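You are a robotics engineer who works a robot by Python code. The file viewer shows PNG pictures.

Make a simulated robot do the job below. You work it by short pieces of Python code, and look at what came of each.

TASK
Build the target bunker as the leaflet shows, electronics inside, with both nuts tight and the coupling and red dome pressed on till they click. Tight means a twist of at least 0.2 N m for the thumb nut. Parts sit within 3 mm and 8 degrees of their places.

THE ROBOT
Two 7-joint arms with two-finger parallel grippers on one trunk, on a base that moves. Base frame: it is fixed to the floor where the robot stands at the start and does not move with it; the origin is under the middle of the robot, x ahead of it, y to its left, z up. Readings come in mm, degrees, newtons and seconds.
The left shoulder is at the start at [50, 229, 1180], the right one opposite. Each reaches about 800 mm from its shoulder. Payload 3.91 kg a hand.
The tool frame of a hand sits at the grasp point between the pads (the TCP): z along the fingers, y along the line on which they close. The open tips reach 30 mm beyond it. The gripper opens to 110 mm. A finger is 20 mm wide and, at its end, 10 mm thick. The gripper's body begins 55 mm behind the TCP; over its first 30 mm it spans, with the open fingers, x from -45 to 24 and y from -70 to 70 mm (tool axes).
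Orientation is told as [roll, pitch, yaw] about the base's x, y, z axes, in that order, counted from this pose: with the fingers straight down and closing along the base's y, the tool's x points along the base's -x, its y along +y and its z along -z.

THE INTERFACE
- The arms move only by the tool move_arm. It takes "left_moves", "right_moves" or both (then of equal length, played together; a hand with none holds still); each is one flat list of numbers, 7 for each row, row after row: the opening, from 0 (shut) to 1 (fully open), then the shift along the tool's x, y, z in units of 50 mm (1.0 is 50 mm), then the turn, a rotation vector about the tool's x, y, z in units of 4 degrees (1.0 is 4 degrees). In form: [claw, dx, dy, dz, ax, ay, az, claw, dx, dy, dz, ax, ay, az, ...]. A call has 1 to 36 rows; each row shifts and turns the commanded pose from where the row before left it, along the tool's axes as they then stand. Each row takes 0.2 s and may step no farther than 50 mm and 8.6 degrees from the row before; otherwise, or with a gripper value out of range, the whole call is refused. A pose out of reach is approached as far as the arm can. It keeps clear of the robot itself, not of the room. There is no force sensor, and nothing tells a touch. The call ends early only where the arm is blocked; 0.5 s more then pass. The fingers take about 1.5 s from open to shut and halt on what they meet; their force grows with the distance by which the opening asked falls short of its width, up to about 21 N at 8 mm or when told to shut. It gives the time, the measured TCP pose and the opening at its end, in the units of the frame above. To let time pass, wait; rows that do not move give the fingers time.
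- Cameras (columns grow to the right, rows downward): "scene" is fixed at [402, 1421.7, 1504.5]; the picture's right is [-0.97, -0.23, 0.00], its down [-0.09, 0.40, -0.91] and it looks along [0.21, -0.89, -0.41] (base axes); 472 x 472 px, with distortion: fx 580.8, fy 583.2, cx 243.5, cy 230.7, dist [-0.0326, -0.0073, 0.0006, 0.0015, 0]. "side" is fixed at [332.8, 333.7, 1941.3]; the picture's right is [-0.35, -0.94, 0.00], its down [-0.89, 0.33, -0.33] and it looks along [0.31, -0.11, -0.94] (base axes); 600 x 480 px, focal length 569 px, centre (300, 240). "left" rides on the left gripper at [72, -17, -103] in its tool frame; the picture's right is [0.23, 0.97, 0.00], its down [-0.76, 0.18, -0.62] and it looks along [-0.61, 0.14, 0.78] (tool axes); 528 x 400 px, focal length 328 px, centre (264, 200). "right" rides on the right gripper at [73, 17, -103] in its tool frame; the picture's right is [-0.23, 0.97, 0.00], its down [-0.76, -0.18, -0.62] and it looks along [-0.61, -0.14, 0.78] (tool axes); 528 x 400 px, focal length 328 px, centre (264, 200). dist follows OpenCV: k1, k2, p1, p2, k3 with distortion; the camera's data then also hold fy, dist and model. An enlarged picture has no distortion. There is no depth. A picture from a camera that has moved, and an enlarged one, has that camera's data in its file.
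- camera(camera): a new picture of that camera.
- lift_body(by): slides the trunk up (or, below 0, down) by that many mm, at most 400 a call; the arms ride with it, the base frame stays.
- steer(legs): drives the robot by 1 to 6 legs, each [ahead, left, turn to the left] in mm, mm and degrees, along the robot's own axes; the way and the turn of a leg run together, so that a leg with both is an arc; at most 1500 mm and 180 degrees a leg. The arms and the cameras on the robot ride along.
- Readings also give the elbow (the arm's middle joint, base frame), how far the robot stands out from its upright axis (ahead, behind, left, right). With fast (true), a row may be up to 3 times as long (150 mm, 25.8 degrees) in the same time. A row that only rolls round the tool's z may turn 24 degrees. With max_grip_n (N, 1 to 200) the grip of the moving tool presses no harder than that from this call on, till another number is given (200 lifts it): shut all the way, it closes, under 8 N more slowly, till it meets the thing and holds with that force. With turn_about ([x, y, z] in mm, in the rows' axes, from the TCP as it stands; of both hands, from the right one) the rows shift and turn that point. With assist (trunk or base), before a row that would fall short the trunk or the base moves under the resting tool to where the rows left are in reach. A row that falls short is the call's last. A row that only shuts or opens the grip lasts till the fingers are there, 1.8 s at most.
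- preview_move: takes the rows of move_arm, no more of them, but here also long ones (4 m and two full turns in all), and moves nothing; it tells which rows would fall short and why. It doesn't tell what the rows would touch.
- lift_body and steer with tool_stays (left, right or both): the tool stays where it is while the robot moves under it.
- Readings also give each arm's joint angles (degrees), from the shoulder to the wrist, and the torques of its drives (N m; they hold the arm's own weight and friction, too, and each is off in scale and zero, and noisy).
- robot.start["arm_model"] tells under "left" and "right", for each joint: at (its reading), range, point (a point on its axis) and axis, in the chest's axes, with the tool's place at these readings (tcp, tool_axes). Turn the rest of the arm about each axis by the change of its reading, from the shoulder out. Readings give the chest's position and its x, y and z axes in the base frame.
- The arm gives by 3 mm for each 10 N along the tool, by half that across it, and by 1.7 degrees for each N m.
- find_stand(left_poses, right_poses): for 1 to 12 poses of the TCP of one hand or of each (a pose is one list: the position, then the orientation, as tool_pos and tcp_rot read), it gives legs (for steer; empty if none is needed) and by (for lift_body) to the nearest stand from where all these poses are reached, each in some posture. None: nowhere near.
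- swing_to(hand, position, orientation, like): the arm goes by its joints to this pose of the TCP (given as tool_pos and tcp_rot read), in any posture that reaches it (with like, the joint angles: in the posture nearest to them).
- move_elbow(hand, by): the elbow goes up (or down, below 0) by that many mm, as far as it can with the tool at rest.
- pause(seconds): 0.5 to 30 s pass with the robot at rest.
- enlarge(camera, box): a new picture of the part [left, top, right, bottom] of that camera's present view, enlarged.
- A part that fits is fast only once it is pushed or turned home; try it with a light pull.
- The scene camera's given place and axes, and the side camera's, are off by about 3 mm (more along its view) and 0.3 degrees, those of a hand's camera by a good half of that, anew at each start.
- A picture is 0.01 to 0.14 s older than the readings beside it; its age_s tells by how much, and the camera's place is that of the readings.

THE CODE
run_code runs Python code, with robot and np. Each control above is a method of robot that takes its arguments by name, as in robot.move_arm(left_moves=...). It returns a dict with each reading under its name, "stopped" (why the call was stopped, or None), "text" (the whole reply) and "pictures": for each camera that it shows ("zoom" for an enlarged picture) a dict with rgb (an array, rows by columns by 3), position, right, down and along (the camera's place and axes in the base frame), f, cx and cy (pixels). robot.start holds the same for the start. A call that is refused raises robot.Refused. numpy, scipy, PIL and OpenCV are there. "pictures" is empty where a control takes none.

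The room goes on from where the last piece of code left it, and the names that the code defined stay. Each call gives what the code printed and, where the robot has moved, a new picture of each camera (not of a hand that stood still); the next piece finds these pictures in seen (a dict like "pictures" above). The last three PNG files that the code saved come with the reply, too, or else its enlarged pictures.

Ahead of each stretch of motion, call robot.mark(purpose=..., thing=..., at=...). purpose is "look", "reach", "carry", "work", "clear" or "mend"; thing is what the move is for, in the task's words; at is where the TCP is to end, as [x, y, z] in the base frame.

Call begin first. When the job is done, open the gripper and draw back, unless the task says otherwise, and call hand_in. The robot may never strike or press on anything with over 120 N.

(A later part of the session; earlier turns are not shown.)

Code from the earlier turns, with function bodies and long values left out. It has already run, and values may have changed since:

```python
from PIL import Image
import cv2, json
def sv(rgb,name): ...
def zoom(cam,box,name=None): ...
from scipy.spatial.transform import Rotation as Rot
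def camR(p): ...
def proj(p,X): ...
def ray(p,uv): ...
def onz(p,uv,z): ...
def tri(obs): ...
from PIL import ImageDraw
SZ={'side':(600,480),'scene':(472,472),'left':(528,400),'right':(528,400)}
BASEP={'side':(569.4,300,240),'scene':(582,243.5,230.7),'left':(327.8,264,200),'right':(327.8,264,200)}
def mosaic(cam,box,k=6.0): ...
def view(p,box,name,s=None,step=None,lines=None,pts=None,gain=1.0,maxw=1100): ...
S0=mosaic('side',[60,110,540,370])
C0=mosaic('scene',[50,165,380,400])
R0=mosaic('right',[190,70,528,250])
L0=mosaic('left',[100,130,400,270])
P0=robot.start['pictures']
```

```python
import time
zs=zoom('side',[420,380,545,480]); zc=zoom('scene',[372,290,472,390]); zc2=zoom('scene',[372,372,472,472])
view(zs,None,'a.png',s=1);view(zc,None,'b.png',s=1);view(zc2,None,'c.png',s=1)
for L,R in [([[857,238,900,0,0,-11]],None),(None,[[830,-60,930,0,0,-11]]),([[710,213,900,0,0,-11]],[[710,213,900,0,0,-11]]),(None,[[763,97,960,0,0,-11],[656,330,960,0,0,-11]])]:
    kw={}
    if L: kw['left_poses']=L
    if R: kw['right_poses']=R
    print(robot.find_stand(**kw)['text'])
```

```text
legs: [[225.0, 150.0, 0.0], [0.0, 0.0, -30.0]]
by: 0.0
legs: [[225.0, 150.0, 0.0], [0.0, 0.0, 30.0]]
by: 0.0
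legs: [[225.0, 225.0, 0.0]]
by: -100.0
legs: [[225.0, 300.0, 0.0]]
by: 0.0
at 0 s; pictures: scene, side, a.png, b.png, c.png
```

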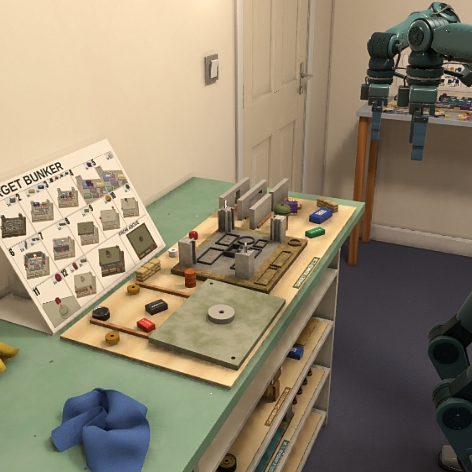

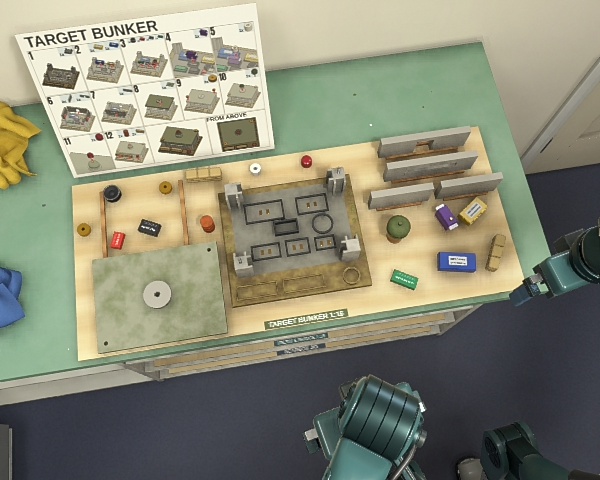

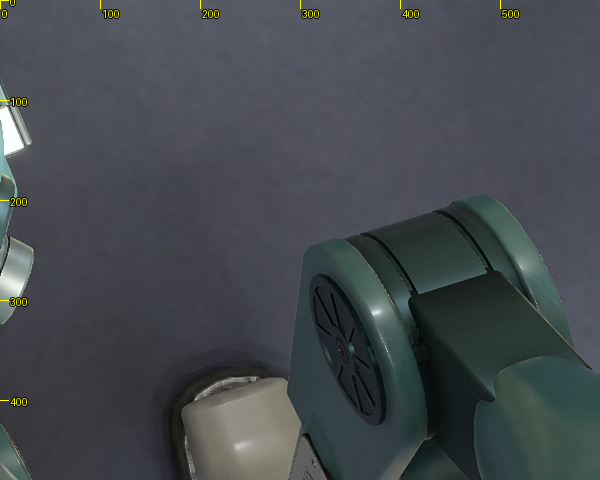

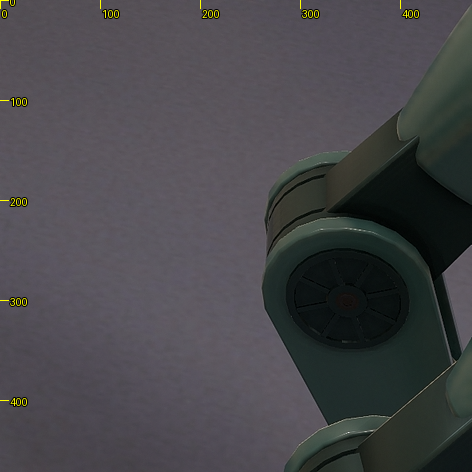

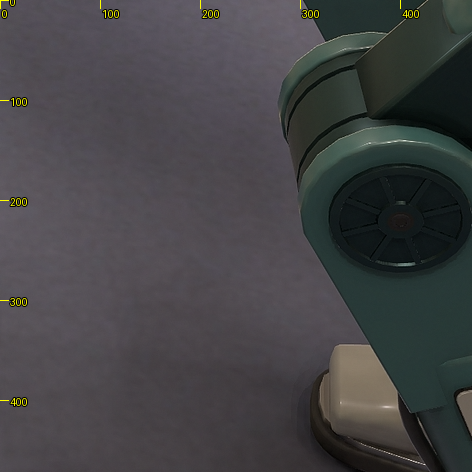

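```python
print(tri([(zs,(341,352)),(zc,(347,301))]))
print(onz(zs,(230,366),10), onz(zc2,(310,405),10))
# shelf right-front post bottom
print(onz(P0['scene'],(326,424),0), onz(P0['side'],(439,337),0))
th=np.radians(-10.9)
def Rz(a): return Rot.from_euler('z',a,degrees=True).as_matrix()
BO=np.array([709.4,213.4,0]); BTH=-10.9
def B2W(x): return np.asarray(x,float)@Rz(BTH).T+BO
def W2B(x): return (np.asarray(x,float)-BO)@Rz(BTH)
def rect(p,z,xr,yr,s,name,lines=None,gain=1.0,step=10,frame=None):
    # top view: up = +x', left = +y'
    f=frame or B2W
    W=int((yr[1]-yr[0])*s);H=int((xr[1]-xr[0])*s)
    jj,ii=np.meshgrid(np.arange(W)+0.5,np.arange(H)+0.5)
    X=np.stack([xr[1]-ii/s,yr[1]-jj/s,np.full_like(ii,z)],-1)
    uv=proj(p,f(X)).astype(np.float32)-0.5
    c=cv2.remap(np.asarray(p['rgb']).astype(np.uint8),uv[...,0],uv[...,1],cv2.INTER_CUBIC)
    if gain!=1.0: c=(255*(c/255.0)**(1/gain)).astype(np.uint8)
    if name is None: return c
    I=Image.fromarray(c);d=ImageDraw.Draw(I)
    for y in range(int(np.ceil(yr[0]/step))*step,int(yr[1])+1,step):
        u=(yr[1]-y)*s; d.line([(u,0),(u,7)],fill=(255,255,0)); d.text((u+1,7),str(y),fill=(255,255,0),stroke_width=1,stroke_fill=(0,0,0))
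    for x in range(int(np.ceil(xr[0]/step))*step,int(xr[1])+1,step):
        v=(xr[1]-x)*s; d.line([(0,v),(7,v)],fill=(255,255,0)); d.text((9,v-4),str(x),fill=(255,255,0),stroke_width=1,stroke_fill=(0,0,0))
    if lines:
        for L in lines:
            d.line([((yr[1]-q[1])*s,(xr[1]-q[0])*s) for q in L],fill=(0,255,255))
    I.save(name); return c
rect(S0,889,(-150,110),(-150,150),4,'a.png')
rect(S0,950,(-150,110),(-150,150),4,'b.png')
print(W2B([[531.13,361.11,865],[444.8,-141.9,865],[0,0,0]]))
```

```text
(array([142.99, -90.15, 466.24]), [0.9052227596642575, 0.9052227596643374])
[ 100.66 -148.44   10.  ] [ 100.63 -142.79   10.  ]
[ 486.31 -234.77    0.  ] [ 477.41 -224.64    0.  ]
[[-202.99  111.34  865.  ]
 [-192.64 -398.92  865.  ]
 [-656.25 -343.69    0.  ]]
at 0 s; pictures: a.png, b.png
```

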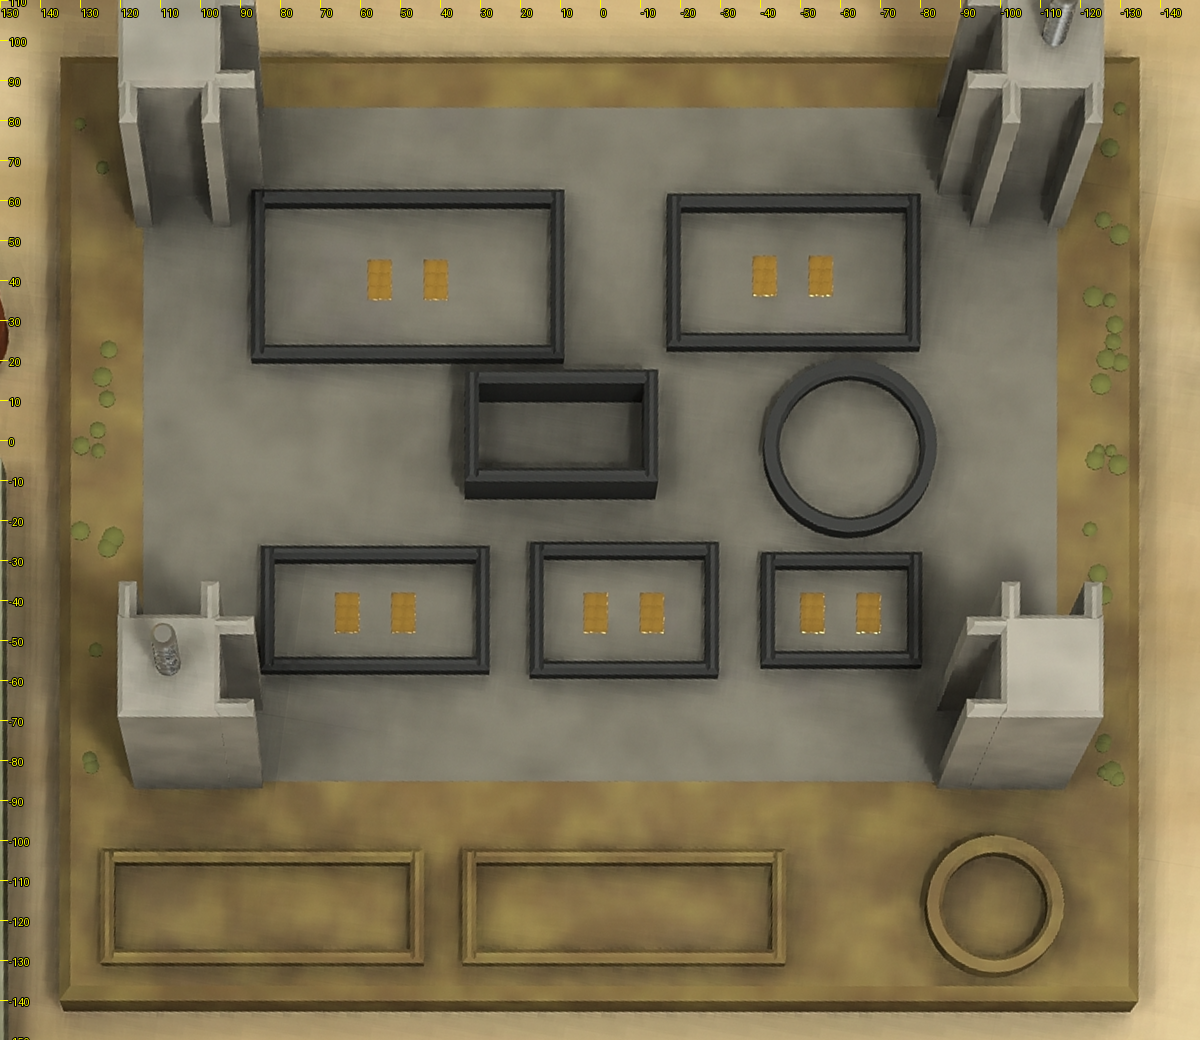

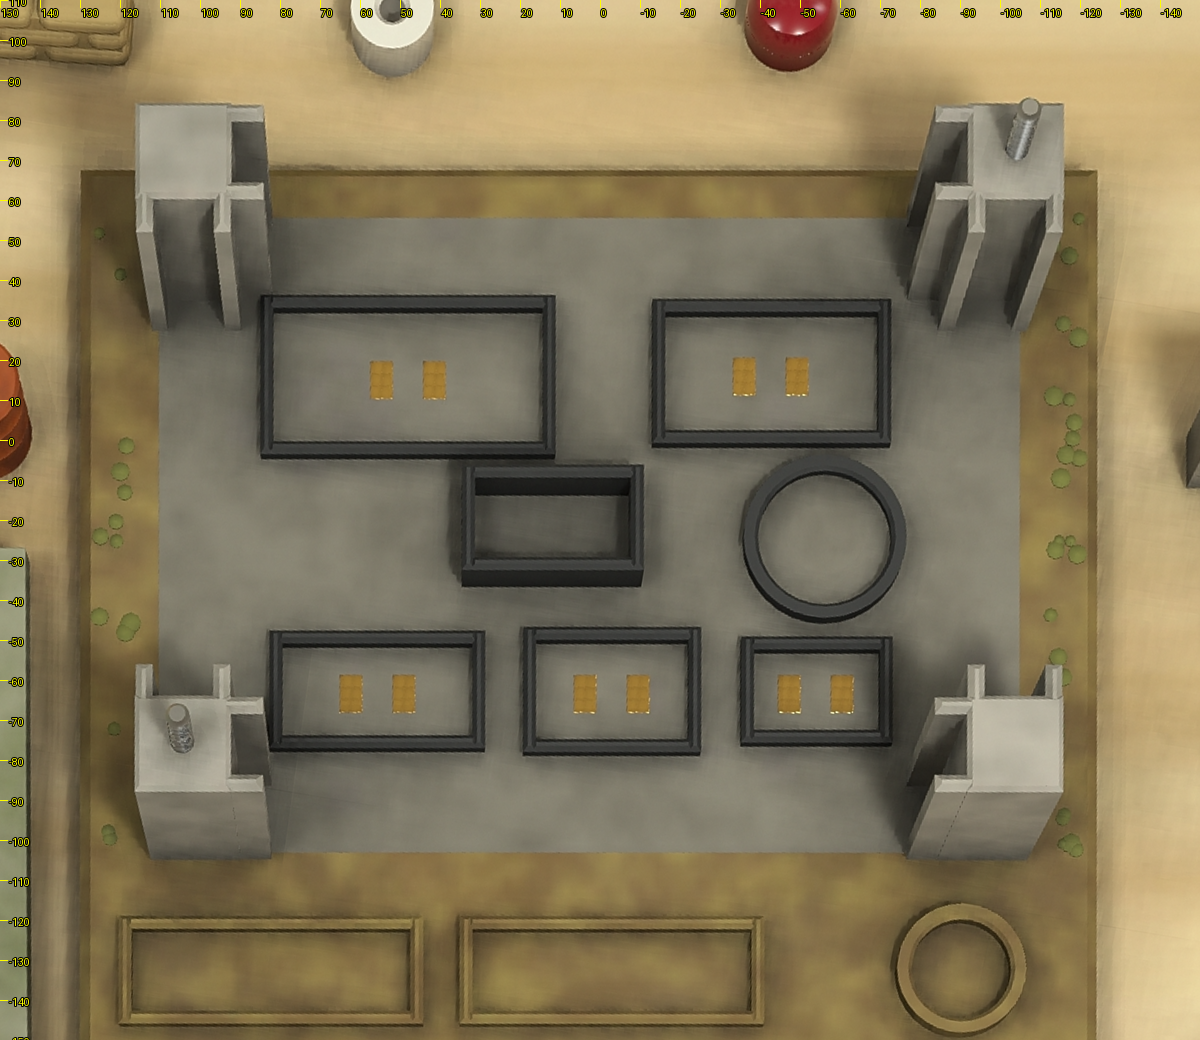

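```python
zf=mosaic('scene',[355,60,455,170]); view(zf,None,'a.png',s=1.5,gain=1.4)
view(C0,[980,50,1500,450],'b.png',s=2.2)
lf=mosaic('side',[85,85,215,170]); view(lf,None,'c.png',s=1.6)
```

```text
at 0 s; pictures: a.png, b.png, c.png
```

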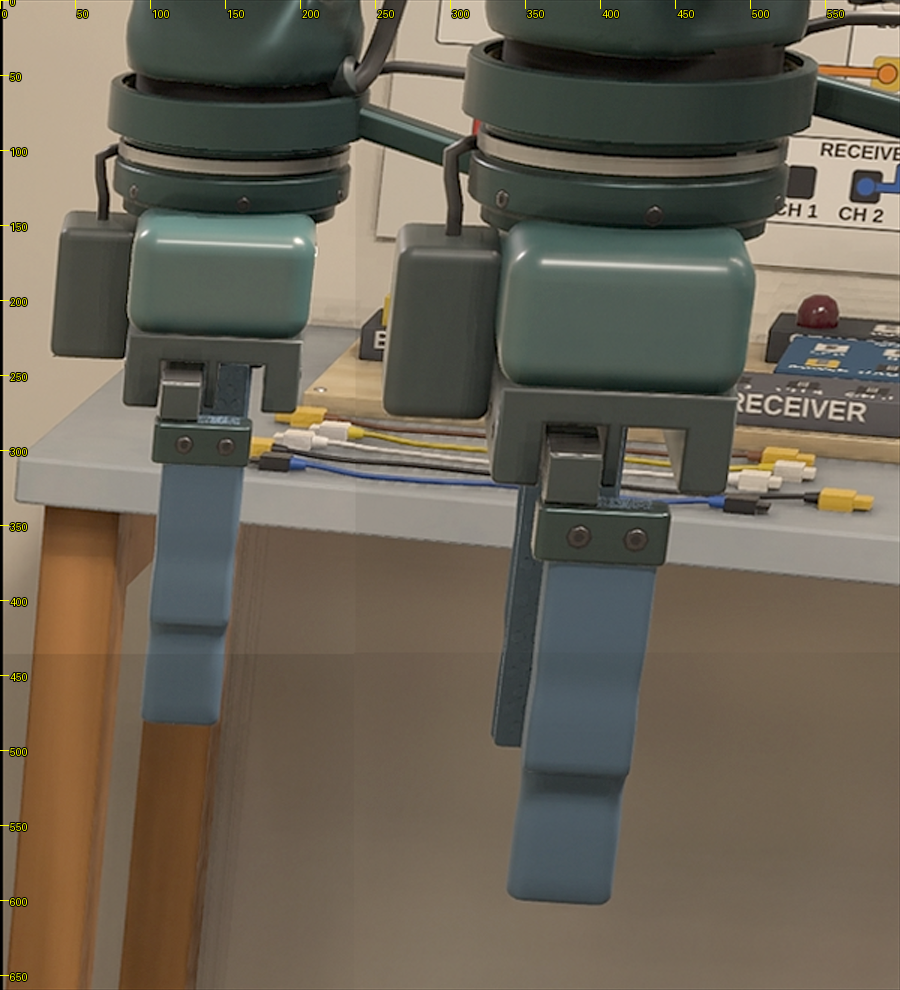

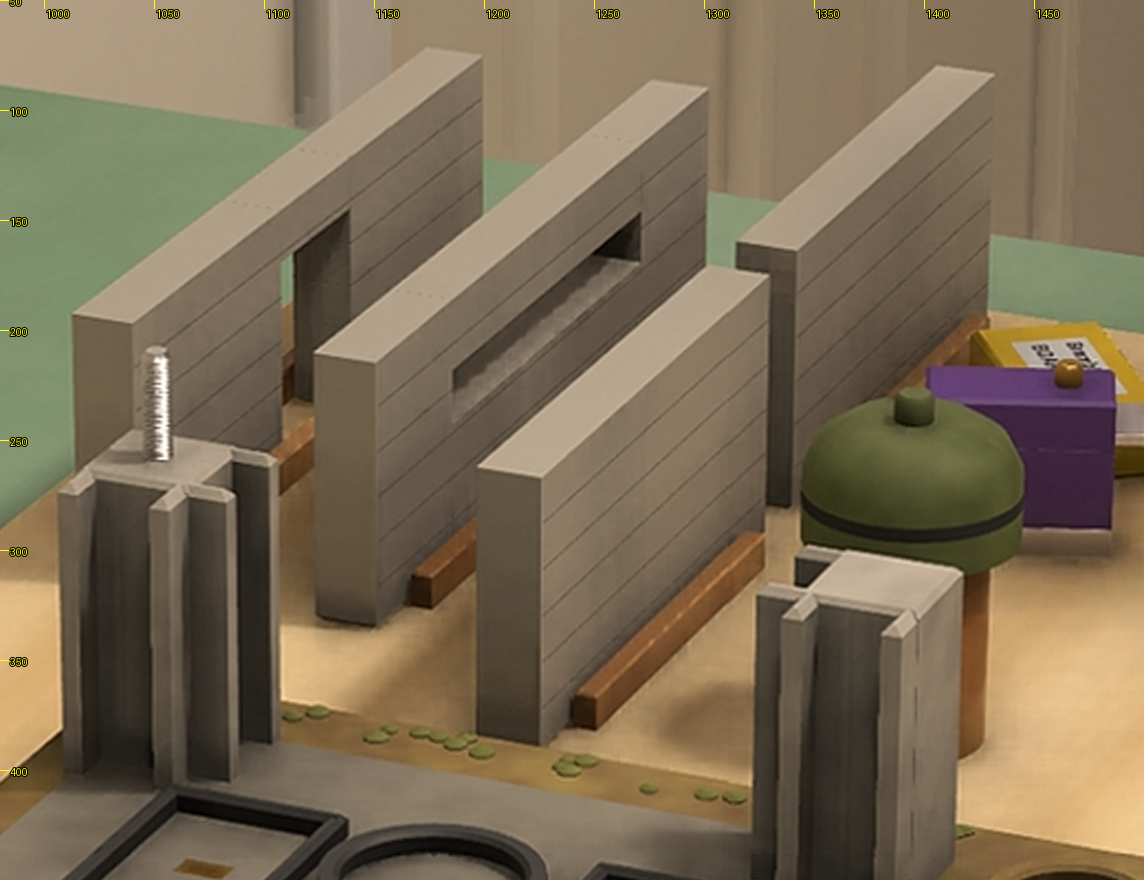

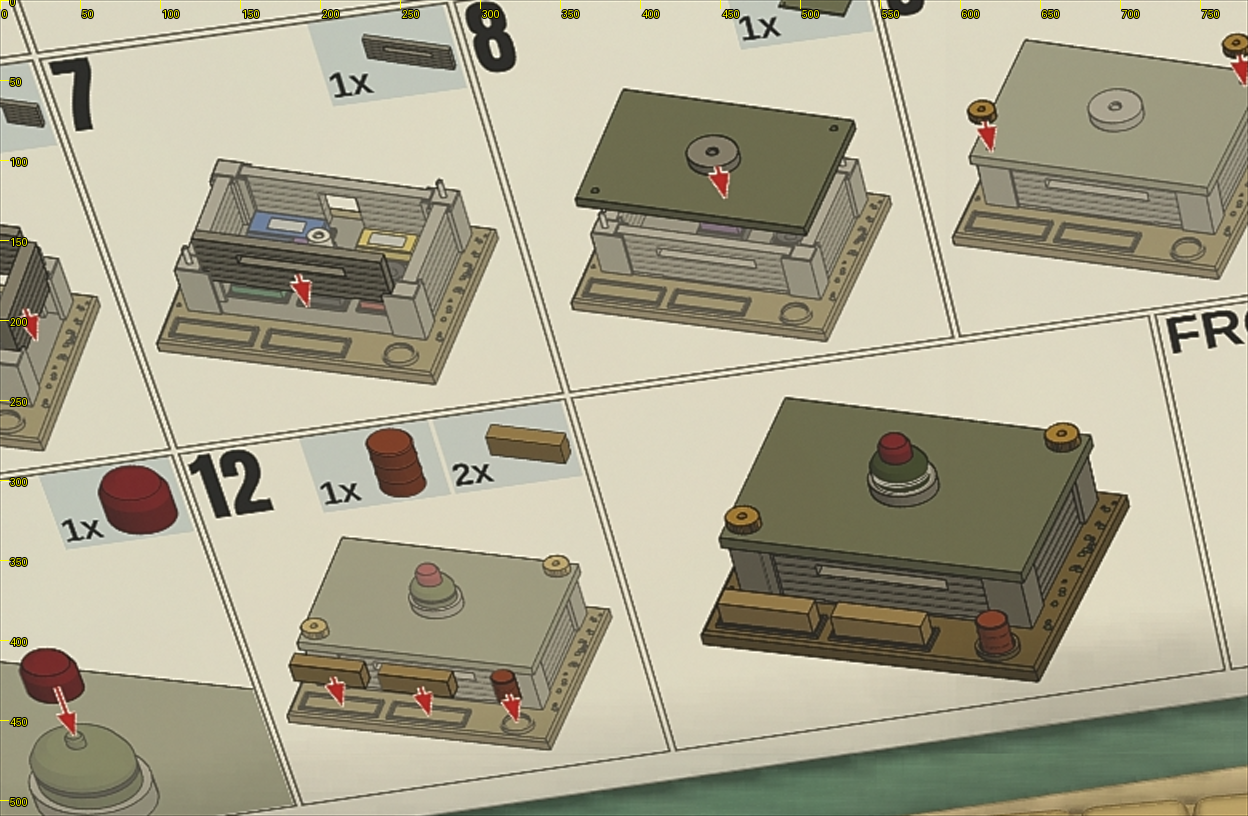

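```python
lib=r'''
import numpy as np, cv2
from scipy.spatial.transform import Rotation as Rot
from scipy.optimize import least_squares
from scipy.ndimage import map_coordinates
def Rz(a):
    a=np.radians(a);c,s=np.cos(a),np.sin(a); return np.array([[c,-s,0],[s,c,0],[0,0,1.]])
def Rv(v): return Rot.from_rotvec(np.radians(np.asarray(v,float))).as_matrix()
def camR(p): return np.array([p['right'],p['down'],p['along']],float)
def proj(p,X):
    X=np.asarray(X,float); q=(X-p['position'])@camR(p).T
    return np.stack([p['f']*q[...,0]/q[...,2]+p['cx'],p.get('fy',p['f'])*q[...,1]/q[...,2]+p['cy']],-1)
def setpose(p,pos,R):
    q=dict(p); q['position']=np.array(pos,float); q['right'],q['down'],q['along']=R[0],R[1],R[2]; return q
def ortho(R):
    u,s,vt=np.linalg.svd(R); return u@vt
def perturb(p,d,about=None):
    Q=Rv(d[3:6]); c=p['position'] if about is None else np.asarray(about,float)
    return setpose(p,Q@(p['position']-c)+c+d[:3],camR(p)@Q.T)
class Prism:
    def __init__(s,poly,z0,z1,t=(0,0,0),R=None,use='all',smooth=False,dark=0,occ=True,wt=1.0,top=None):
        poly=np.asarray(poly,float); n=len(poly); s.n=n; s.use=use; s.smooth=smooth; s.dark=dark; s.occ=occ; s.wt=wt
        top=poly if top is None else np.asarray(top,float)
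        V=np.vstack([np.c_[poly,np.full(n,z0)],np.c_[top,np.full(n,z1)]])
        if R is not None: V=V@R.T
        s.V=V+np.asarray(t,float)
    def planes(s):
        n=s.n;V=s.V; a=V[:n]; b=np.roll(a,-1,0); c=V[n:]
        N=np.cross(b-a,c-a); N/=np.linalg.norm(N,axis=1)[:,None]
        up=np.cross(V[1]-V[0],V[2]-V[1]); up/=np.linalg.norm(up)
        N=np.vstack([N,up,-up]); d=np.r_[(N[:n]*a).sum(1),up@V[n],-up@V[0]]
        return N,d
    def edges(s,cam):
        n=s.n; N,d=s.planes(); ff=(N@cam-d)>0; out=[]
        if s.use=='none': return out
        for i in range(n):
            j=(i+1)%n
            for a,b,f1,f2,kind in ((n+i,n+j,i,n,'top'),(i,j,i,n+1,'bot'),(i,n+i,i,(i-1)%n,'ver')):
                k=int(ff[f1])+int(ff[f2])
                if k==0: continue
                if kind=='ver' and s.smooth and k==2: continue
                u=s.use
                ok=(u=='all') or ('sil' in u and k==1) or (kind in u) or ((kind[0].upper()+'S') in u and k==1)
                if ok: out.append((a,b,k==1))
        return out
def box(cx,cy,lx,ly,z0,z1,yaw=0,R=None,tz=0,**k):
    poly=[(-lx/2,-ly/2),(lx/2,-ly/2),(lx/2,ly/2),(-lx/2,ly/2)]
    return Prism(poly,z0,z1,(cx,cy,tz),Rz(yaw) if R is None else R,**k)
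def cyl(cx,cy,d,z0,z1,R=None,tz=0,n=48,d1=None,**k):
    a=np.arange(n)*2*np.pi/n; c=np.c_[np.cos(a),np.sin(a)]
    return Prism(c*d/2,z0,z1,(cx,cy,tz),R,smooth=True,top=None if d1 is None else c*d1/2,**k)
def hidden(P,cam,solids,shrink=0.25):
    h=np.zeros(len(P),bool); D=cam-P
    for N,d in solids:
        num=(d-shrink)[None]-P@N.T; den=D@N.T
        with np.errstate(divide='ignore',invalid='ignore'): t=num/den
        t0=np.where(den<0,t,-np.inf).max(1); t1=np.where(den>0,t,np.inf).min(1)
        par=((den==0)&(num<0)).any(1)
        h|=(np.maximum(t0,0)<np.minimum(t1,1))&~par
    return h
def samples(model,p,step=2.0,only=None,margin=8,extra=()):
    cam=p['position']; pl={k:m.planes() for k,m in model.items() if m.occ}
    ex=[m.planes() for m in extra]
    H,W=p['rgb'].shape[:2]; out=[]
    for k,m in model.items():
        if only is not None and not only(k): continue
        A=[];B=[];T=[];S=[]
        for a,b,sil in m.edges(cam):
            L=np.linalg.norm(m.V[a]-m.V[b])
            if m.smooth and abs(a-b)!=m.n:
                ts=[0.5] if (a%max(1,int(round(step/max(L,1e-6))))==0) else []
            else:
                mg=min(1.2,L/3); nn=max(1,int((L-2*mg)/step)); ts=(mg+(np.arange(nn)+0.5)*(L-2*mg)/nn)/L
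                if L<1.5: ts=[]
            for t in ts: A.append(a);B.append(b);T.append(t);S.append(sil)
        if not A: continue
        A=np.array(A);B=np.array(B);T=np.array(T);S=np.array(S)
        P=m.V[A]*(1-T[:,None])+m.V[B]*T[:,None]
        uv=proj(p,P); ok=(uv[:,0]>margin)&(uv[:,0]<W-margin)&(uv[:,1]>margin)&(uv[:,1]<H-margin)&((P-cam)@p['along']>20)
        if not ok.any(): continue
        A,B,T,S,P=A[ok],B[ok],T[ok],S[ok],P[ok]
        ok=~hidden(P,cam,[v for kk,v in pl.items() if kk!=k],-0.0+0.05)&~hidden(P,cam,ex,0)
        for kk,(N,d) in pl.items():
            if kk!=k and kk.split('.')[0]==k.split('.')[0] and '.' in k: ok&=~((P@N.T-d).max(1)<0.2)
        if ok.any(): out.append((k,A[ok],B[ok],T[ok],S[ok]))
    return out
def pts_of(model,sm):
    if not sm: return np.zeros((0,3))
    return np.vstack([model[k].V[A]*(1-T[:,None])+model[k].V[B]*T[:,None] for k,A,B,T,S in sm])
def prep(p):
    if '_g' not in p:
        p['_g']=cv2.GaussianBlur(np.asarray(p['rgb']).astype(np.float32),(0,0),0.9)
    return p['_g']
def search(model,p,sm,win_mm,minc=2.0):
    g=prep(p); P=pts_of(model,sm)
    Tn=np.vstack([model[k].V[B]-model[k].V[A] for k,A,B,T,S in sm]); Tn/=np.linalg.norm(Tn,axis=1)[:,None]
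    Cn=np.vstack([np.tile(model[k].V.mean(0),(len(A),1)) for k,A,B,T,S in sm])
    dark=np.concatenate([model[k].dark*S for k,A,B,T,S in sm]); wt=np.concatenate([np.full(len(A),model[k].wt) for k,A,B,T,S in sm])
    uv=proj(p,P); t=proj(p,P+0.1*Tn)-uv; t/=np.linalg.norm(t,axis=1)[:,None]+1e-12
    n=np.c_[-t[:,1],t[:,0]]; n*=np.sign(((uv-proj(p,Cn))*n).sum(1)+1e-9)[:,None]
    sc=p['f']/((P-p['position'])@p['along']); w=np.maximum(win_mm*sc,2.0)
    K=int(np.ceil(w.max()))+2; s=np.arange(-K,K+1.)
    acc=0
    for o in (-2,-1,0,1,2):
        q=uv[:,None]+n[:,None]*s[None,:,None]+(t*o*np.clip(sc*0.25,1,3)[:,None])[:,None]-0.5
        q=q.astype(np.float32)
        acc=acc+np.concatenate([cv2.remap(g,q[i:i+30000,:,0],q[i:i+30000,:,1],cv2.INTER_LINEAR,borderMode=cv2.BORDER_REPLICATE) for i in range(0,len(q),30000)])
    acc/=5; D=(acc[:,2:]-acc[:,:-2])/2; s=s[1:-1]
    mag=np.linalg.norm(D,axis=2); lum=D.sum(2)
    mag=np.where(dark[:,None]*lum<0,0,mag)
    pk=np.zeros_like(mag,bool); pk[:,1:-1]=(mag[:,1:-1]>=mag[:,:-2])&(mag[:,1:-1]>mag[:,2:])
    score=np.where(pk&(np.abs(s)[None]<=w[:,None]),mag*np.exp(-0.5*(s[None]/(0.8*w[:,None]))**2),0)
    i=np.clip(score.argmax(1),1,len(s)-2); r=np.arange(len(i))
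    m0,m1,m2=mag[r,i-1],mag[r,i],mag[r,i+1]
    off=s[i]+np.clip(0.5*(m0-m2)/(m0-2*m1+m2-1e-9),-0.5,0.5)
    ok=(score.max(1)>0)&(m1>minc)
    return dict(e=uv+n*off[:,None],n=n,w=ok*wt*np.clip(m1/6,0.3,1),sc=sc,ok=ok)
def fit(build,x0,sig,wins=(3,1.5,0.8,0.6),step=2.0,es=0.25,verbose=True,extra_res=None,start=None):
    """build(x)-> list of (model,pic,only,extra). x0,sig: dicts of arrays"""
    keys=[k for k in x0 if k in sig]; sz=[np.size(x0[k]) for k in keys]
    v0=np.concatenate([np.atleast_1d(np.array(x0[k],float)) for k in keys]); sg=np.concatenate([np.broadcast_to(np.array(sig[k],float),(n,)) for k,n in zip(keys,sz)])
    free=sg>0
    def un(u):
        v=v0.copy(); v[free]+=u*sg[free]; x=dict(x0); i=0
        for k,n in zip(keys,sz):
            x[k]=v[i:i+n] if np.ndim(x0[k]) else v[i]; i+=n
        return x
    u=np.zeros(free.sum())
    if start is not None:
        v1=np.concatenate([np.atleast_1d(np.array(start.get(k,x0[k]),float)) for k in keys]); u=(v1-v0)[free]/sg[free]
    for win in wins:
        obs=[]
        for model,p,only,extra in build(un(u)):
            sm=samples(model,p,step,only,extra=extra); obs.append((sm,search(model,p,sm,win) if sm else None))
        def raw(u):
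            x=un(u); R=[]
            for (model,p,only,extra),(sm,o) in zip(build(x),obs):
                R.append(np.zeros(0) if o is None else ((proj(p,pts_of(model,sm))-o['e'])*o['n']).sum(1)/o['sc'])
            return R,(np.zeros(0) if extra_res is None else np.asarray(extra_res(x),float))
        w0=np.concatenate([np.zeros(0) if o is None else o['w'] for sm,o in obs])
        R,E=raw(u); r=np.concatenate(R); J=np.zeros((len(r),len(u))); JE=np.zeros((len(E),len(u)))
        for i in range(len(u)):
            du=u.copy(); du[i]+=1e-3; R2,E2=raw(du); J[:,i]=(np.concatenate(R2)-r)/1e-3; JE[:,i]=(E2-E)/1e-3
        d=np.zeros(len(u))
        for it in range(25):
            c=max(0.15,win*0.3*(1 if it>8 else 2)); rr=r+J@d; w=w0/(1+(rr/c)**2)/es**2
            Hs=J.T@(J*w[:,None])+np.eye(len(u))+JE.T@JE; d=-np.linalg.solve(Hs,J.T@(w*r)+u+JE.T@E)
        u=u+d
    R,E=raw(u); x=un(u); sd=np.zeros(len(v0)); sd[free]=np.sqrt(np.diag(np.linalg.inv(Hs)))*sg[free]; SD={};i=0
    for k,n in zip(keys,sz): SD[k]=sd[i:i+n]; i+=n
    info=[]
    for r,(sm,o) in zip(R,obs):
        if o is None: info.append((0,0,0)); continue
        info.append((len(r),round(float(((np.abs(r)<0.3)&o['ok']).mean()),2),round(float(np.median(np.abs(r[o['ok']]))) if o['ok'].any() else 9,3)))
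    if verbose: print('fit (n,inlier,med):',info)
    x['_sd']=SD; x['_obs']=obs; x['_res']=R; x['_info']=info
    return x
def dots(model,p,only=None,extra=(),step=1.5):
    return pts_of(model,samples(model,p,step,only,extra=extra))
'''
open('lib.py','w').write(lib); exec(lib)
BO=np.array([709.4,213.4,886.5]); BTH=-10.9
def toB(p): 
    prep(p)
    return setpose(p,W2B(p['position']),ortho(camR(p))@Rz(BTH))
def ov(p,P,name,box=None,s=None,gain=1.0,maxw=1100,pad=40,col=(0,255,255)):
    uv=proj(p,P)
    if box is None:
        H,W=p['rgb'].shape[:2]
        box=[max(0,uv[:,0].min()-pad),max(0,uv[:,1].min()-pad),min(W,uv[:,0].max()+pad),min(H,uv[:,1].max()+pad)]
    l,t,r,b=[int(round(v)) for v in box]
    if s is None: s=min(maxw/(r-l),maxw/(b-t))
    c=np.ascontiguousarray(view(p,[l,t,r,b],'_tmp.jpg',s=s,gain=gain))
    for q in uv: cv2.circle(c,(int(((q[0]-l)*s-0.5)*16),int(((q[1]-t)*s-0.5)*16)),12,col,-1,cv2.LINE_AA,4)
    if name: sv(c,name)
    return c
def toolR(rpy): return Rot.from_euler('xyz',rpy,degrees=True).as_matrix()@np.diag([-1.,1,-1])
def grip_solids(pos,R,w,m=1.5):
    out=[]
    def bx(x0,x1,y0,y1,z0,z1):
        return Prism([(x0,y0),(x1,y0),(x1,y1),(x0,y1)],z0,z1,pos,R)
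    for s in (1,-1):
        a,b=sorted((s*(w/2-0.3),s*(w/2+10+m))); out.append(bx(-10.5-m,10.5+m,a,b,-60,30+m))
        a,b=sorted((s*(w/2-0.3),s*(w/2+20+m))); out.append(bx(-12-m,12+m,a,b,-60,6+m))
    out.append(bx(-45,24+m,-80,80,-100,-55+m))
    return out
Sb,Cb,Rb,Lb=[toB(p) for p in (S0,C0,R0,L0)]
G0=dict(rim_h=4.,sv_h=14.,post_h=60.,stud_h=82.,stud_d=5.,
 p_blue=[40,48,42,78.],p_yel=[41,-48,38,63.],p_servo=[0,10,27,48.],p_green=[-43,56,31,57.],p_black=[-43,-6,33,47.],p_red=[-43,-60,28,40.],
 p_spk=[-2,-62,43.3],p_sb1=[-117,84,28,80.],p_sb2=[-117,-6,28,80.],p_bar=[-116,-99,34.],post=[73,104.,24.],stud=[73,104.],floor=[84,114.],rib=[8.,4.],
 plate=[-140,95,135,-2.5,-15.])
def base_model(g,skip=()):
    m={}
    for k in ('blue','yel','green','black','red','servo'):
        x,y,lx,ly=g['p_'+k]; h=g['sv_h'] if k=='servo' else g['rim_h']
        m['rim_'+k]=box(x,y,lx,ly,0,h,use='sil',dark=1,occ=(k=='servo'))
        if k!='servo' and k not in skip:
            for s in (1,-1): m['pad_%s%d'%(k,s)]=box(x,y+7*s,10,6,-0.5,0.1,use='top',occ=False)
    x,y,d=g['p_spk']; m['rim_spk']=cyl(x,y,d,0,g['rim_h'],use='sil',dark=1,occ=False)
    for k in ('sb1','sb2'):
        x,y,lx,ly=g['p_'+k]; m['rim_'+k]=box(x,y,lx,ly,0,g['rim_h'],use='sil',occ=False,wt=0.5)
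    x,y,d=g['p_bar']; m['rim_bar']=cyl(x,y,d,0,g['rim_h'],use='sil',occ=False,wt=0.5)
    m['floor']=box(0,0,2*g['floor'][0],2*g['floor'][1],-1,0,use='top',occ=False)
    px,py,pw=g['post']; rl,rt=g['rib']; H=g['post_h']
    for sx in (1,-1):
        for sy in (1,-1):
            n='post%d%d'%(sx,sy); m[n+'.c']=box(sx*px,sy*py,pw,pw,0,H)
            for s in (1,-1):
                m[n+'.a%d'%s]=box(sx*(px-pw/2-rl/2),sy*py+s*(pw-rt)/2,rl,rt,0,H-0.1,use='ver,bot')
                m[n+'.b%d'%s]=box(sx*px+s*(pw-rt)/2,sy*(py-pw/2-rl/2),rt,rl,0,H-0.1,use='ver,bot')
    for s,n in ((1,'studB'),(-1,'studA')): m[n]=cyl(s*g['stud'][0],-s*g['stud'][1],g['stud_d'],H,g['stud_h'],use='ver',n=24)
    x0,x1,hy,zt,zb=g['plate']; m['plate']=box((x0+x1)/2,0,x1-x0,2*hy,zb,zt,use='sil',wt=0.3)
    return m
st=robot.start
exR=grip_solids(W2B(st['right_tool_pos']),Rz(-BTH)@toolR(st['right_tcp_rot']),110,4)
exL=grip_solids(W2B(st['left_tool_pos']),Rz(-BTH)@toolR(st['left_tcp_rot']),110,4)
m=base_model(G0)
ov(Sb,dots(m,Sb),'a.png'); ov(Cb,dots(m,Cb),'b.png'); ov(Lb,dots(m,Lb,extra=exL),'c.png')
```

```text
at 0 s; pictures: a.png, b.png, c.png
```

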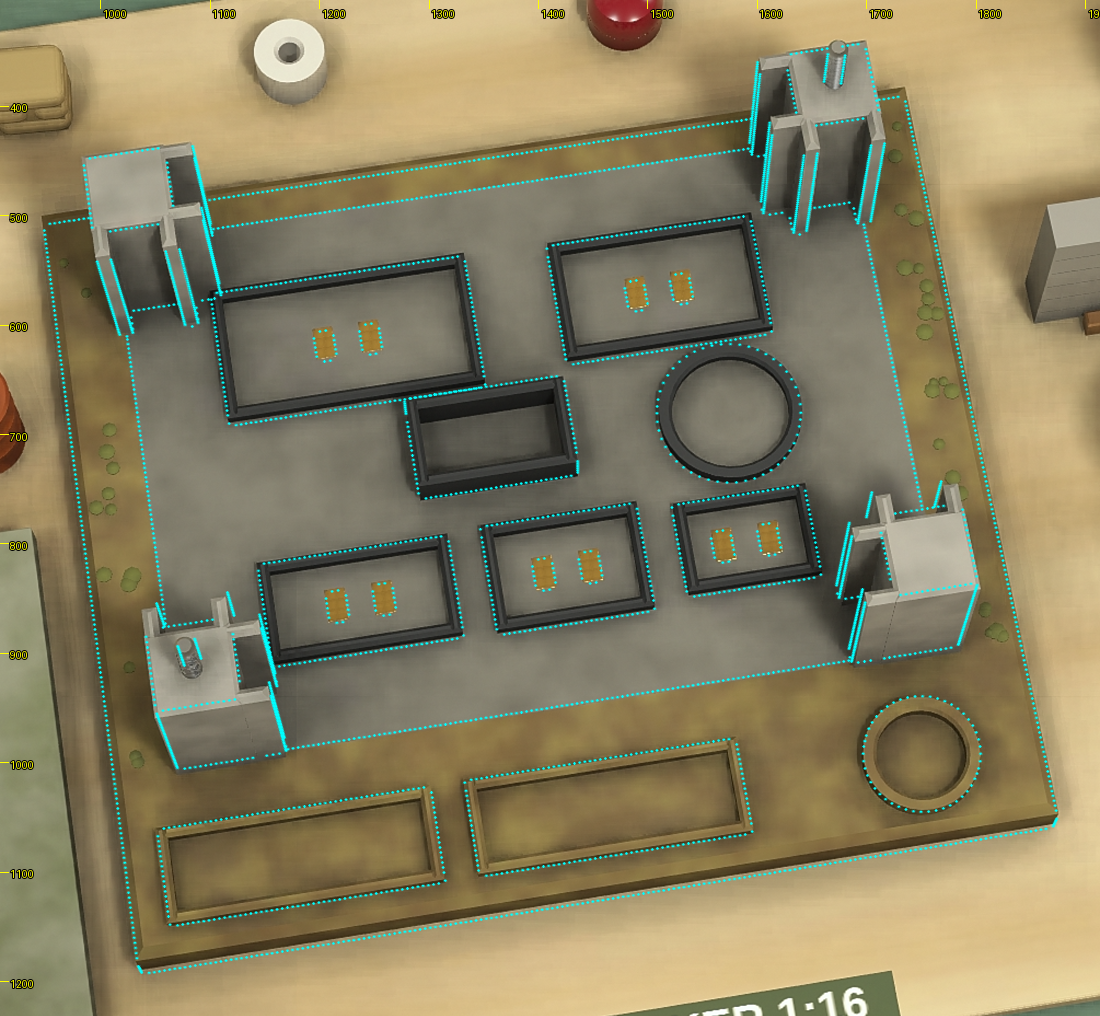

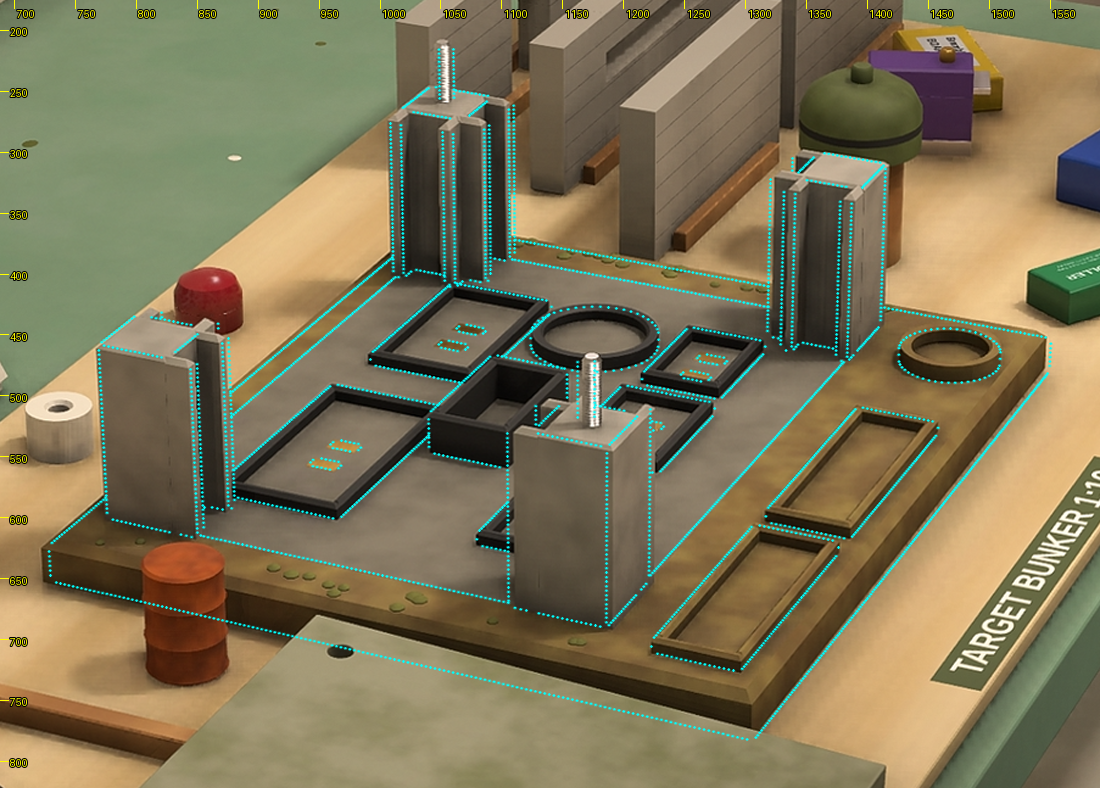

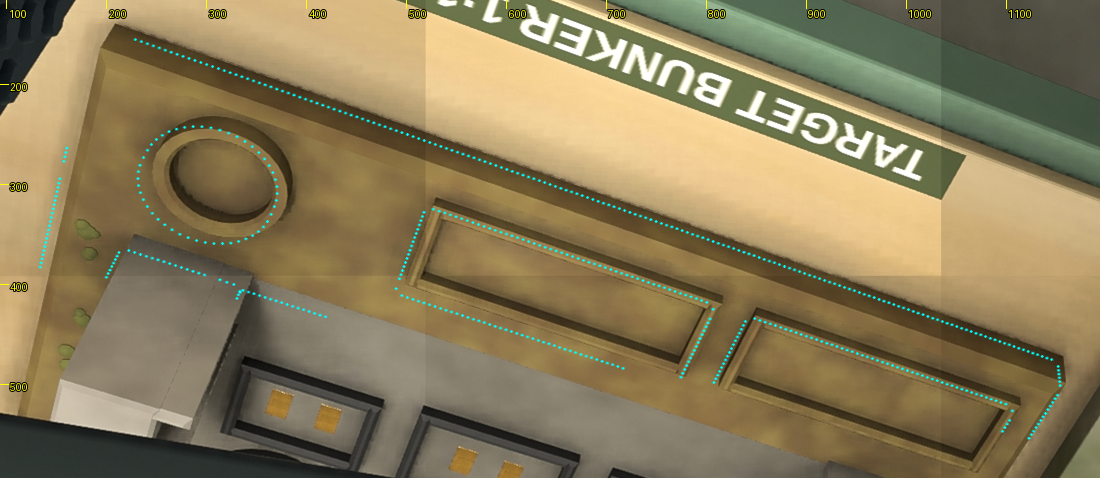

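```python
G0['plate']=[-140,96,135,-2.5,-14.]
x0=dict(G0); x0.update(dS=np.zeros(6),dC=np.zeros(6))
sig={k:1.0 for k in G0}; sig['stud_h']=0; sig['dS']=[3,3,4,.3,.3,.3]; sig['dC']=[3,4,3,.3,.3,.3]
def build(x):
    m=base_model(x)
    return [(m,perturb(Sb,x['dS']),None,()),(m,perturb(Cb,x['dC']),lambda k:k!='plate',())]
t=time.time(); X=fit(build,x0,sig,wins=(2.5,1.2,0.7,0.6)); print(time.time()-t)
for k in sig: print(k,np.round(X[k],2))
view(C0,[1300,150,1800,480],'a.png',s=2); view(C0,[200,380,1000,1100],'b.png',s=1.3);view(C0,[550,650,1450,1250],'c.png',s=1)
```

```text
fit (n,inlier,med): [(2641, 0.91, 0.038), (1843, 0.83, 0.07)]
4.222453594207764
rim_h 4.07
sv_h 12.96
post_h 59.36
stud_h 82.0
stud_d 4.34
p_blue [41.07 48.21 41.89 78.35]
p_yel [ 42.12 -48.11  37.87  63.35]
p_servo [ 0.01 10.07 27.59 47.79]
p_green [-42.21  56.23  30.94  57.25]
p_black [-42.18  -5.95  32.98  47.25]
p_red [-42.2  -60.18  27.91  40.32]
p_spk [ -1.82 -62.3   43.29]
p_sb1 [-116.45   83.77   26.7    79.55]
p_sb2 [-116.45   -4.97   26.68   78.5 ]
p_bar [-115.51  -98.79   33.46]
post [ 74.41 104.39  23.85]
stud [ 74.09 103.68]
floor [ 84.29 114.34]
rib [8.14 4.3 ]
plate [-138.71   97.94  135.34   -2.25  -13.94]
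dS [ 2.11 -1.92 -0.61  0.08  0.08  0.07]
dC [ 2.6   1.1   4.34  0.2  -0.05 -0.18]
at 0 s; pictures: a.png, b.png, c.png
```

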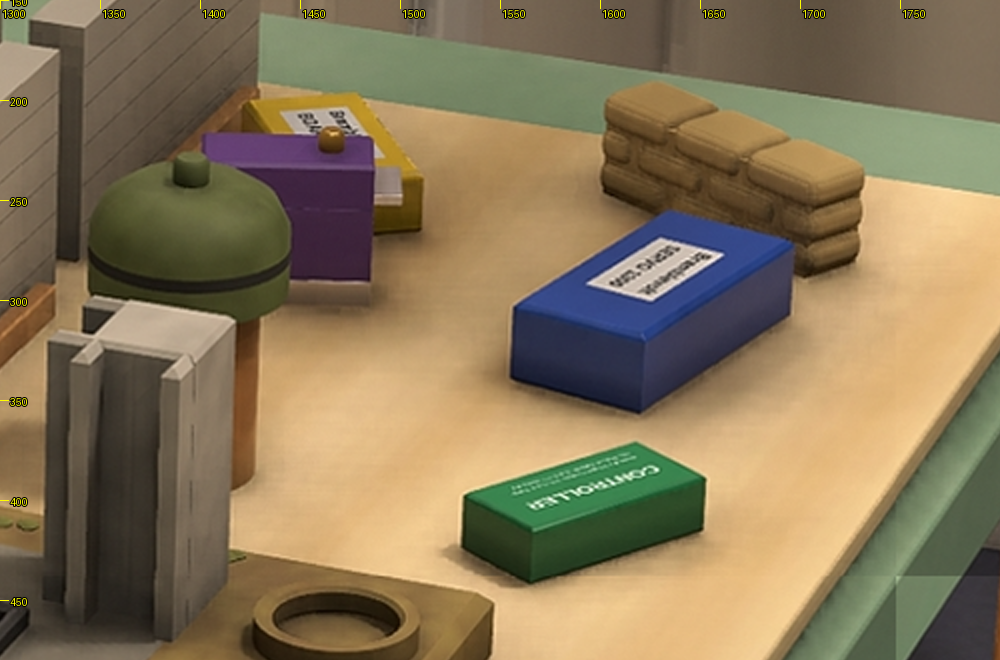

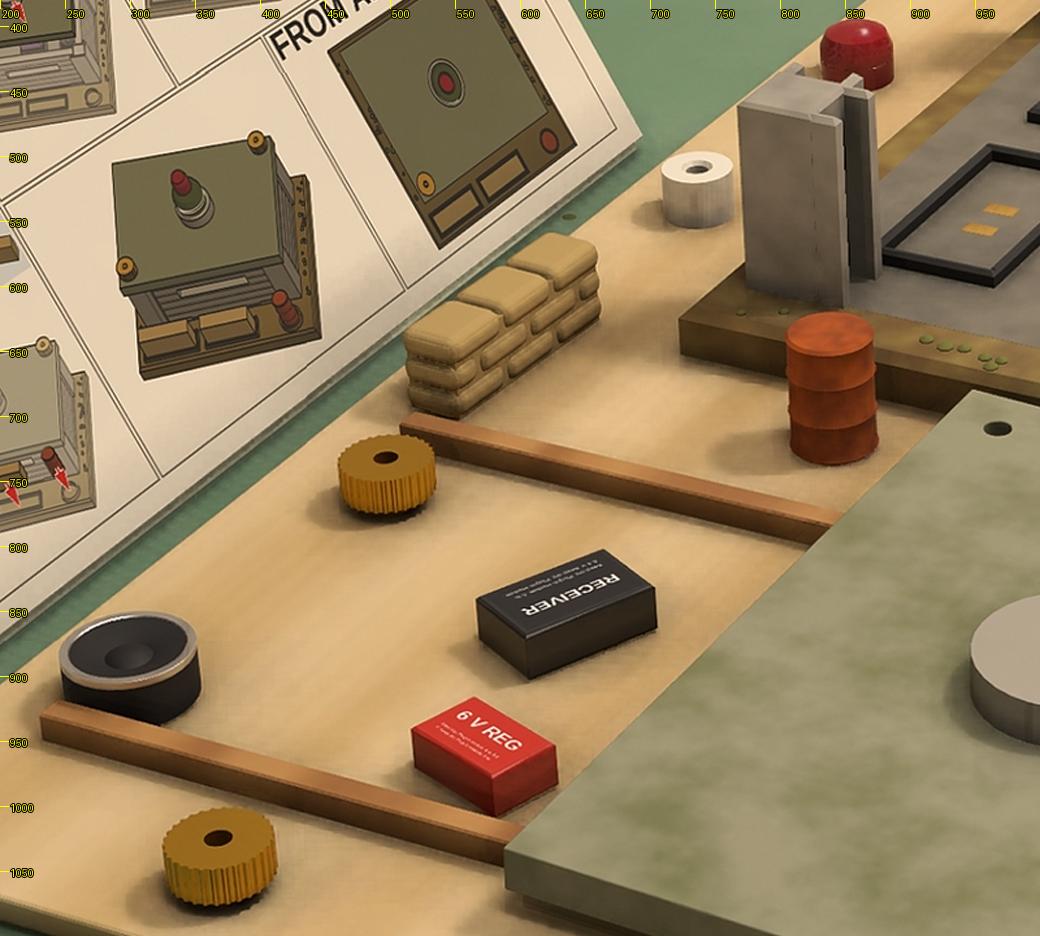

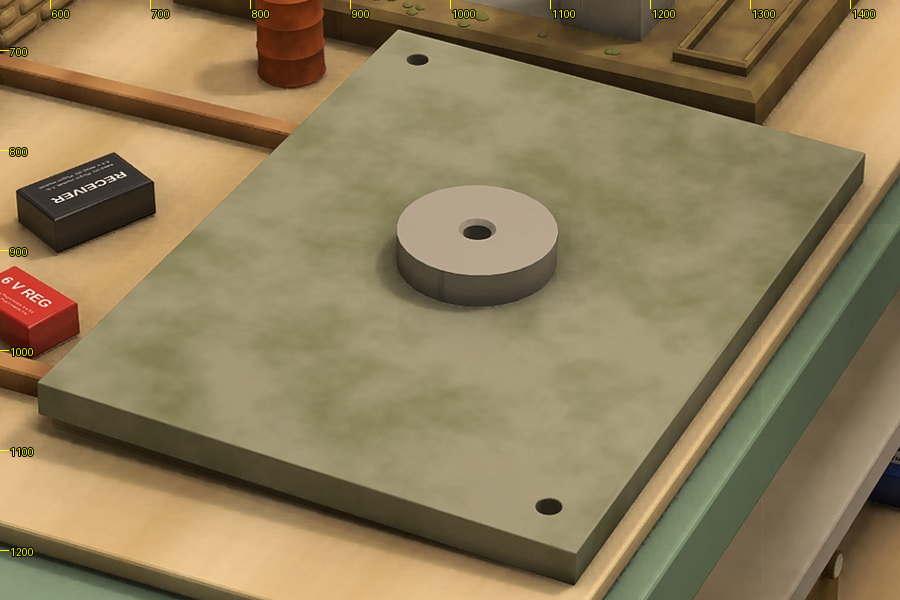

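```python
G1=dict(G0); G1.update(p_blue=[41,48,42,78.],p_yel=[42,-48,38,63.],p_servo=[0,10,27.6,47.6],p_green=[-42,56,31,57.],p_black=[-42,-6,33,47.],p_red=[-42,-60,28,40.],p_spk=[-2,-62,43.],post=[74,104,24.],stud=[74,104.],floor=[84,114.],plate=[-138,98,135,-2.3,-14.],
 p_sb1=[-116,83.5,26.7,79.],p_sb2=[-116,-5,26.7,79],p_bar=[-115,-98.4,33.4],sv_h=13.,post_h=59.3,rib=[8.,4.2])
x0=dict(G1); x0.update(dS=np.zeros(6),dC=np.zeros(6))
sig={k:1.0 for k in G0}; sig['stud_h']=0; sig['dS']=[3,3,4,.3,.3,.3]; sig['dC']=[3,4,3,.3,.3,.3]
for k in ('blue','yel','green','black','red'): sig['p_'+k]=[0.02,0.02,1,1]
X=fit(build,x0,sig,wins=(1.2,0.7,0.6,0.5),start=dict(dS=X['dS'],dC=X['dC']))
for k in sig: print(k,np.round(X[k],2))
G={k:X[k] for k in G0}
Sf=perturb(Sb,X['dS']);Cf=perturb(Cb,X['dC'])
def t2(a,b): 
    Xp,e=tri([(Sf,a),(Cf,b)]); return np.round(Xp,1),round(e[0],2)
print('blue',t2((2279,951),(1622,318)),t2((2496,961),(1696,270)),t2((2275,851),(1557,304)))
print('green',t2((1986,1013),(1566,413)),t2((2130,1070),(1652,388)))
print('servo spline',t2((2347,650),(1466,215)))
print('turret peg',t2((2042,679),(1396,229)))
print('wall1',t2((1925,122),(1013,192)),t2((2467,130),(1199,75)))
print('wall2',t2((1960,318),(1123,210)),t2((2510,275),(1302,90)))
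print('wall3',t2((1865,490),(1197,262)),t2((2245,472),(1329,175)))
print('wall4',t2((2282,427),(1315,160)),t2((2661,409),(1432,83)))
print('nut1',t2((138,714),(368,1024)),'nut2',t2((630,461),(497,731)))
print('roof holes',t2((275,1400),(1098,1156)),t2((893,838),(967,709)),t2((583,1105),(1027,879)))
print('roof corners',t2((193,899),(589,1030)),t2((937,786),(949,680)),t2((1006,1334),(1415,803)),t2((227,1459),(1125,1203)))
print('spk',t2((307,492),(299,878)),'barrel',t2((878,668),(839,636)),'coupl',t2((1172,349),(737,509)))
print('black',t2((492,653),(566,840)),t2((602,688),(665,802)),'red',t2((326,729),(565,916)),t2((301,818),(578,975)))
print('dome',t2((1478,295),(858,398)))
print('sbL',t2((858,378),(588,599)),'sbR',t2((2625,845),(1666,217)))
```

```text
fit (n,inlier,med): [(2631, 0.91, 0.033), (1838, 0.83, 0.07)]
rim_h 4.0
sv_h 12.88
post_h 59.17
stud_h 82.0
stud_d 4.34
p_blue [40.99 48.01 41.8  78.08]
p_yel [ 42.   -47.99  37.78  63.13]
p_servo [ 0.04 10.02 27.52 47.63]
p_green [-42.01  56.    30.86  57.04]
p_black [-42.    -5.99  32.9   47.07]
p_red [-42.01 -60.    27.86  40.19]
p_spk [ -1.79 -62.1   43.15]
p_sb1 [-116.02   83.47   26.59   79.25]
p_sb2 [-116.02   -4.96   26.57   78.21]
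p_bar [-115.04  -98.46   33.28]
post [ 74.16 104.03  23.77]
stud [ 73.88 103.35]
floor [ 84.01 113.95]
rib [8.11 4.29]
plate [-138.13   97.78  134.93   -2.52  -14.25]
dS [ 3.29 -2.11 -4.27  0.08  0.08  0.07]
dC [ 4.23 -2.72  2.35  0.21 -0.06 -0.18]
blue (array([-129.3, -267.3,    3.5]), 0.29) (array([-143.8, -334.6,    3.6]), 0.17) (array([ -96.2, -274.6,    1.8]), 0.0)
green (array([-133.6, -171.9,   -1.9]), 0.43) (array([-159. , -213.2,   -2.8]), 0.43)
servo spline (array([ -40.3, -306.9,   24.5]), 0.22)
turret peg (array([ -45.3, -199.6,   57.6]), 0.09)
wall1 (array([ 152.1, -209. ,   44.1]), 7.46) (array([ 128.4, -385.8,   43.8]), 0.19)
wall2 (array([  87.1, -204.1,   43.9]), 0.1) (array([  73.4, -385.8,   43.9]), 0.02)
wall3 (array([  32. , -161.1,   43.9]), 0.02) (array([  18.7, -283.2,   43.5]), 0.0)
wall4 (array([  32. , -298.8,   43.6]), 0.19) (array([  18.5, -421.4,   43.8]), 0.02)
nut1 (array([ 64. , 405.5,  -1.7]), 0.01) nut2 (array([128.9, 238.3,  -1.5]), 0.1)
roof holes (array([-168.6,  372.8,   -3.2]), 0.13) (array([-20.5, 164.8,   3.5]), 0.02) (array([-95.1, 268.7,  12.1]), 0.04)
roof corners (array([ -5.3, 388.3,   4.6]), 0.09) (array([ -5.1, 148.8,   3.6]), 0.02) (array([-184.3,  148.8,   -4.2]), 0.0) (array([-184.2,  388.5,   -4.1]), 0.27)
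spk (array([134.4, 346.2,  -1.2]), 0.34) barrel (array([ 32.3, 161.4,  19.7]), 0.09) coupl (array([139.9,  52.3,  -0.3]), 0.14)
black (array([ 67.2, 289.4,  -2.2]), 0.13) (array([ 49.4, 254.6,  -2.5]), 0.47) red (array([ 39.6, 340.1,   7.7]), 5.14) (array([ 20.1, 355.1,  -3. ]), 0.37)
dome (array([141.8, -53.5,   3.7]), 0.37)
sbL (array([141.4, 158. ,   9.8]), 0.05) sbR (array([-114.1, -384.3,    7.2]), 0.21)
at 0 s; pictures: none, as the robot has not moved
```

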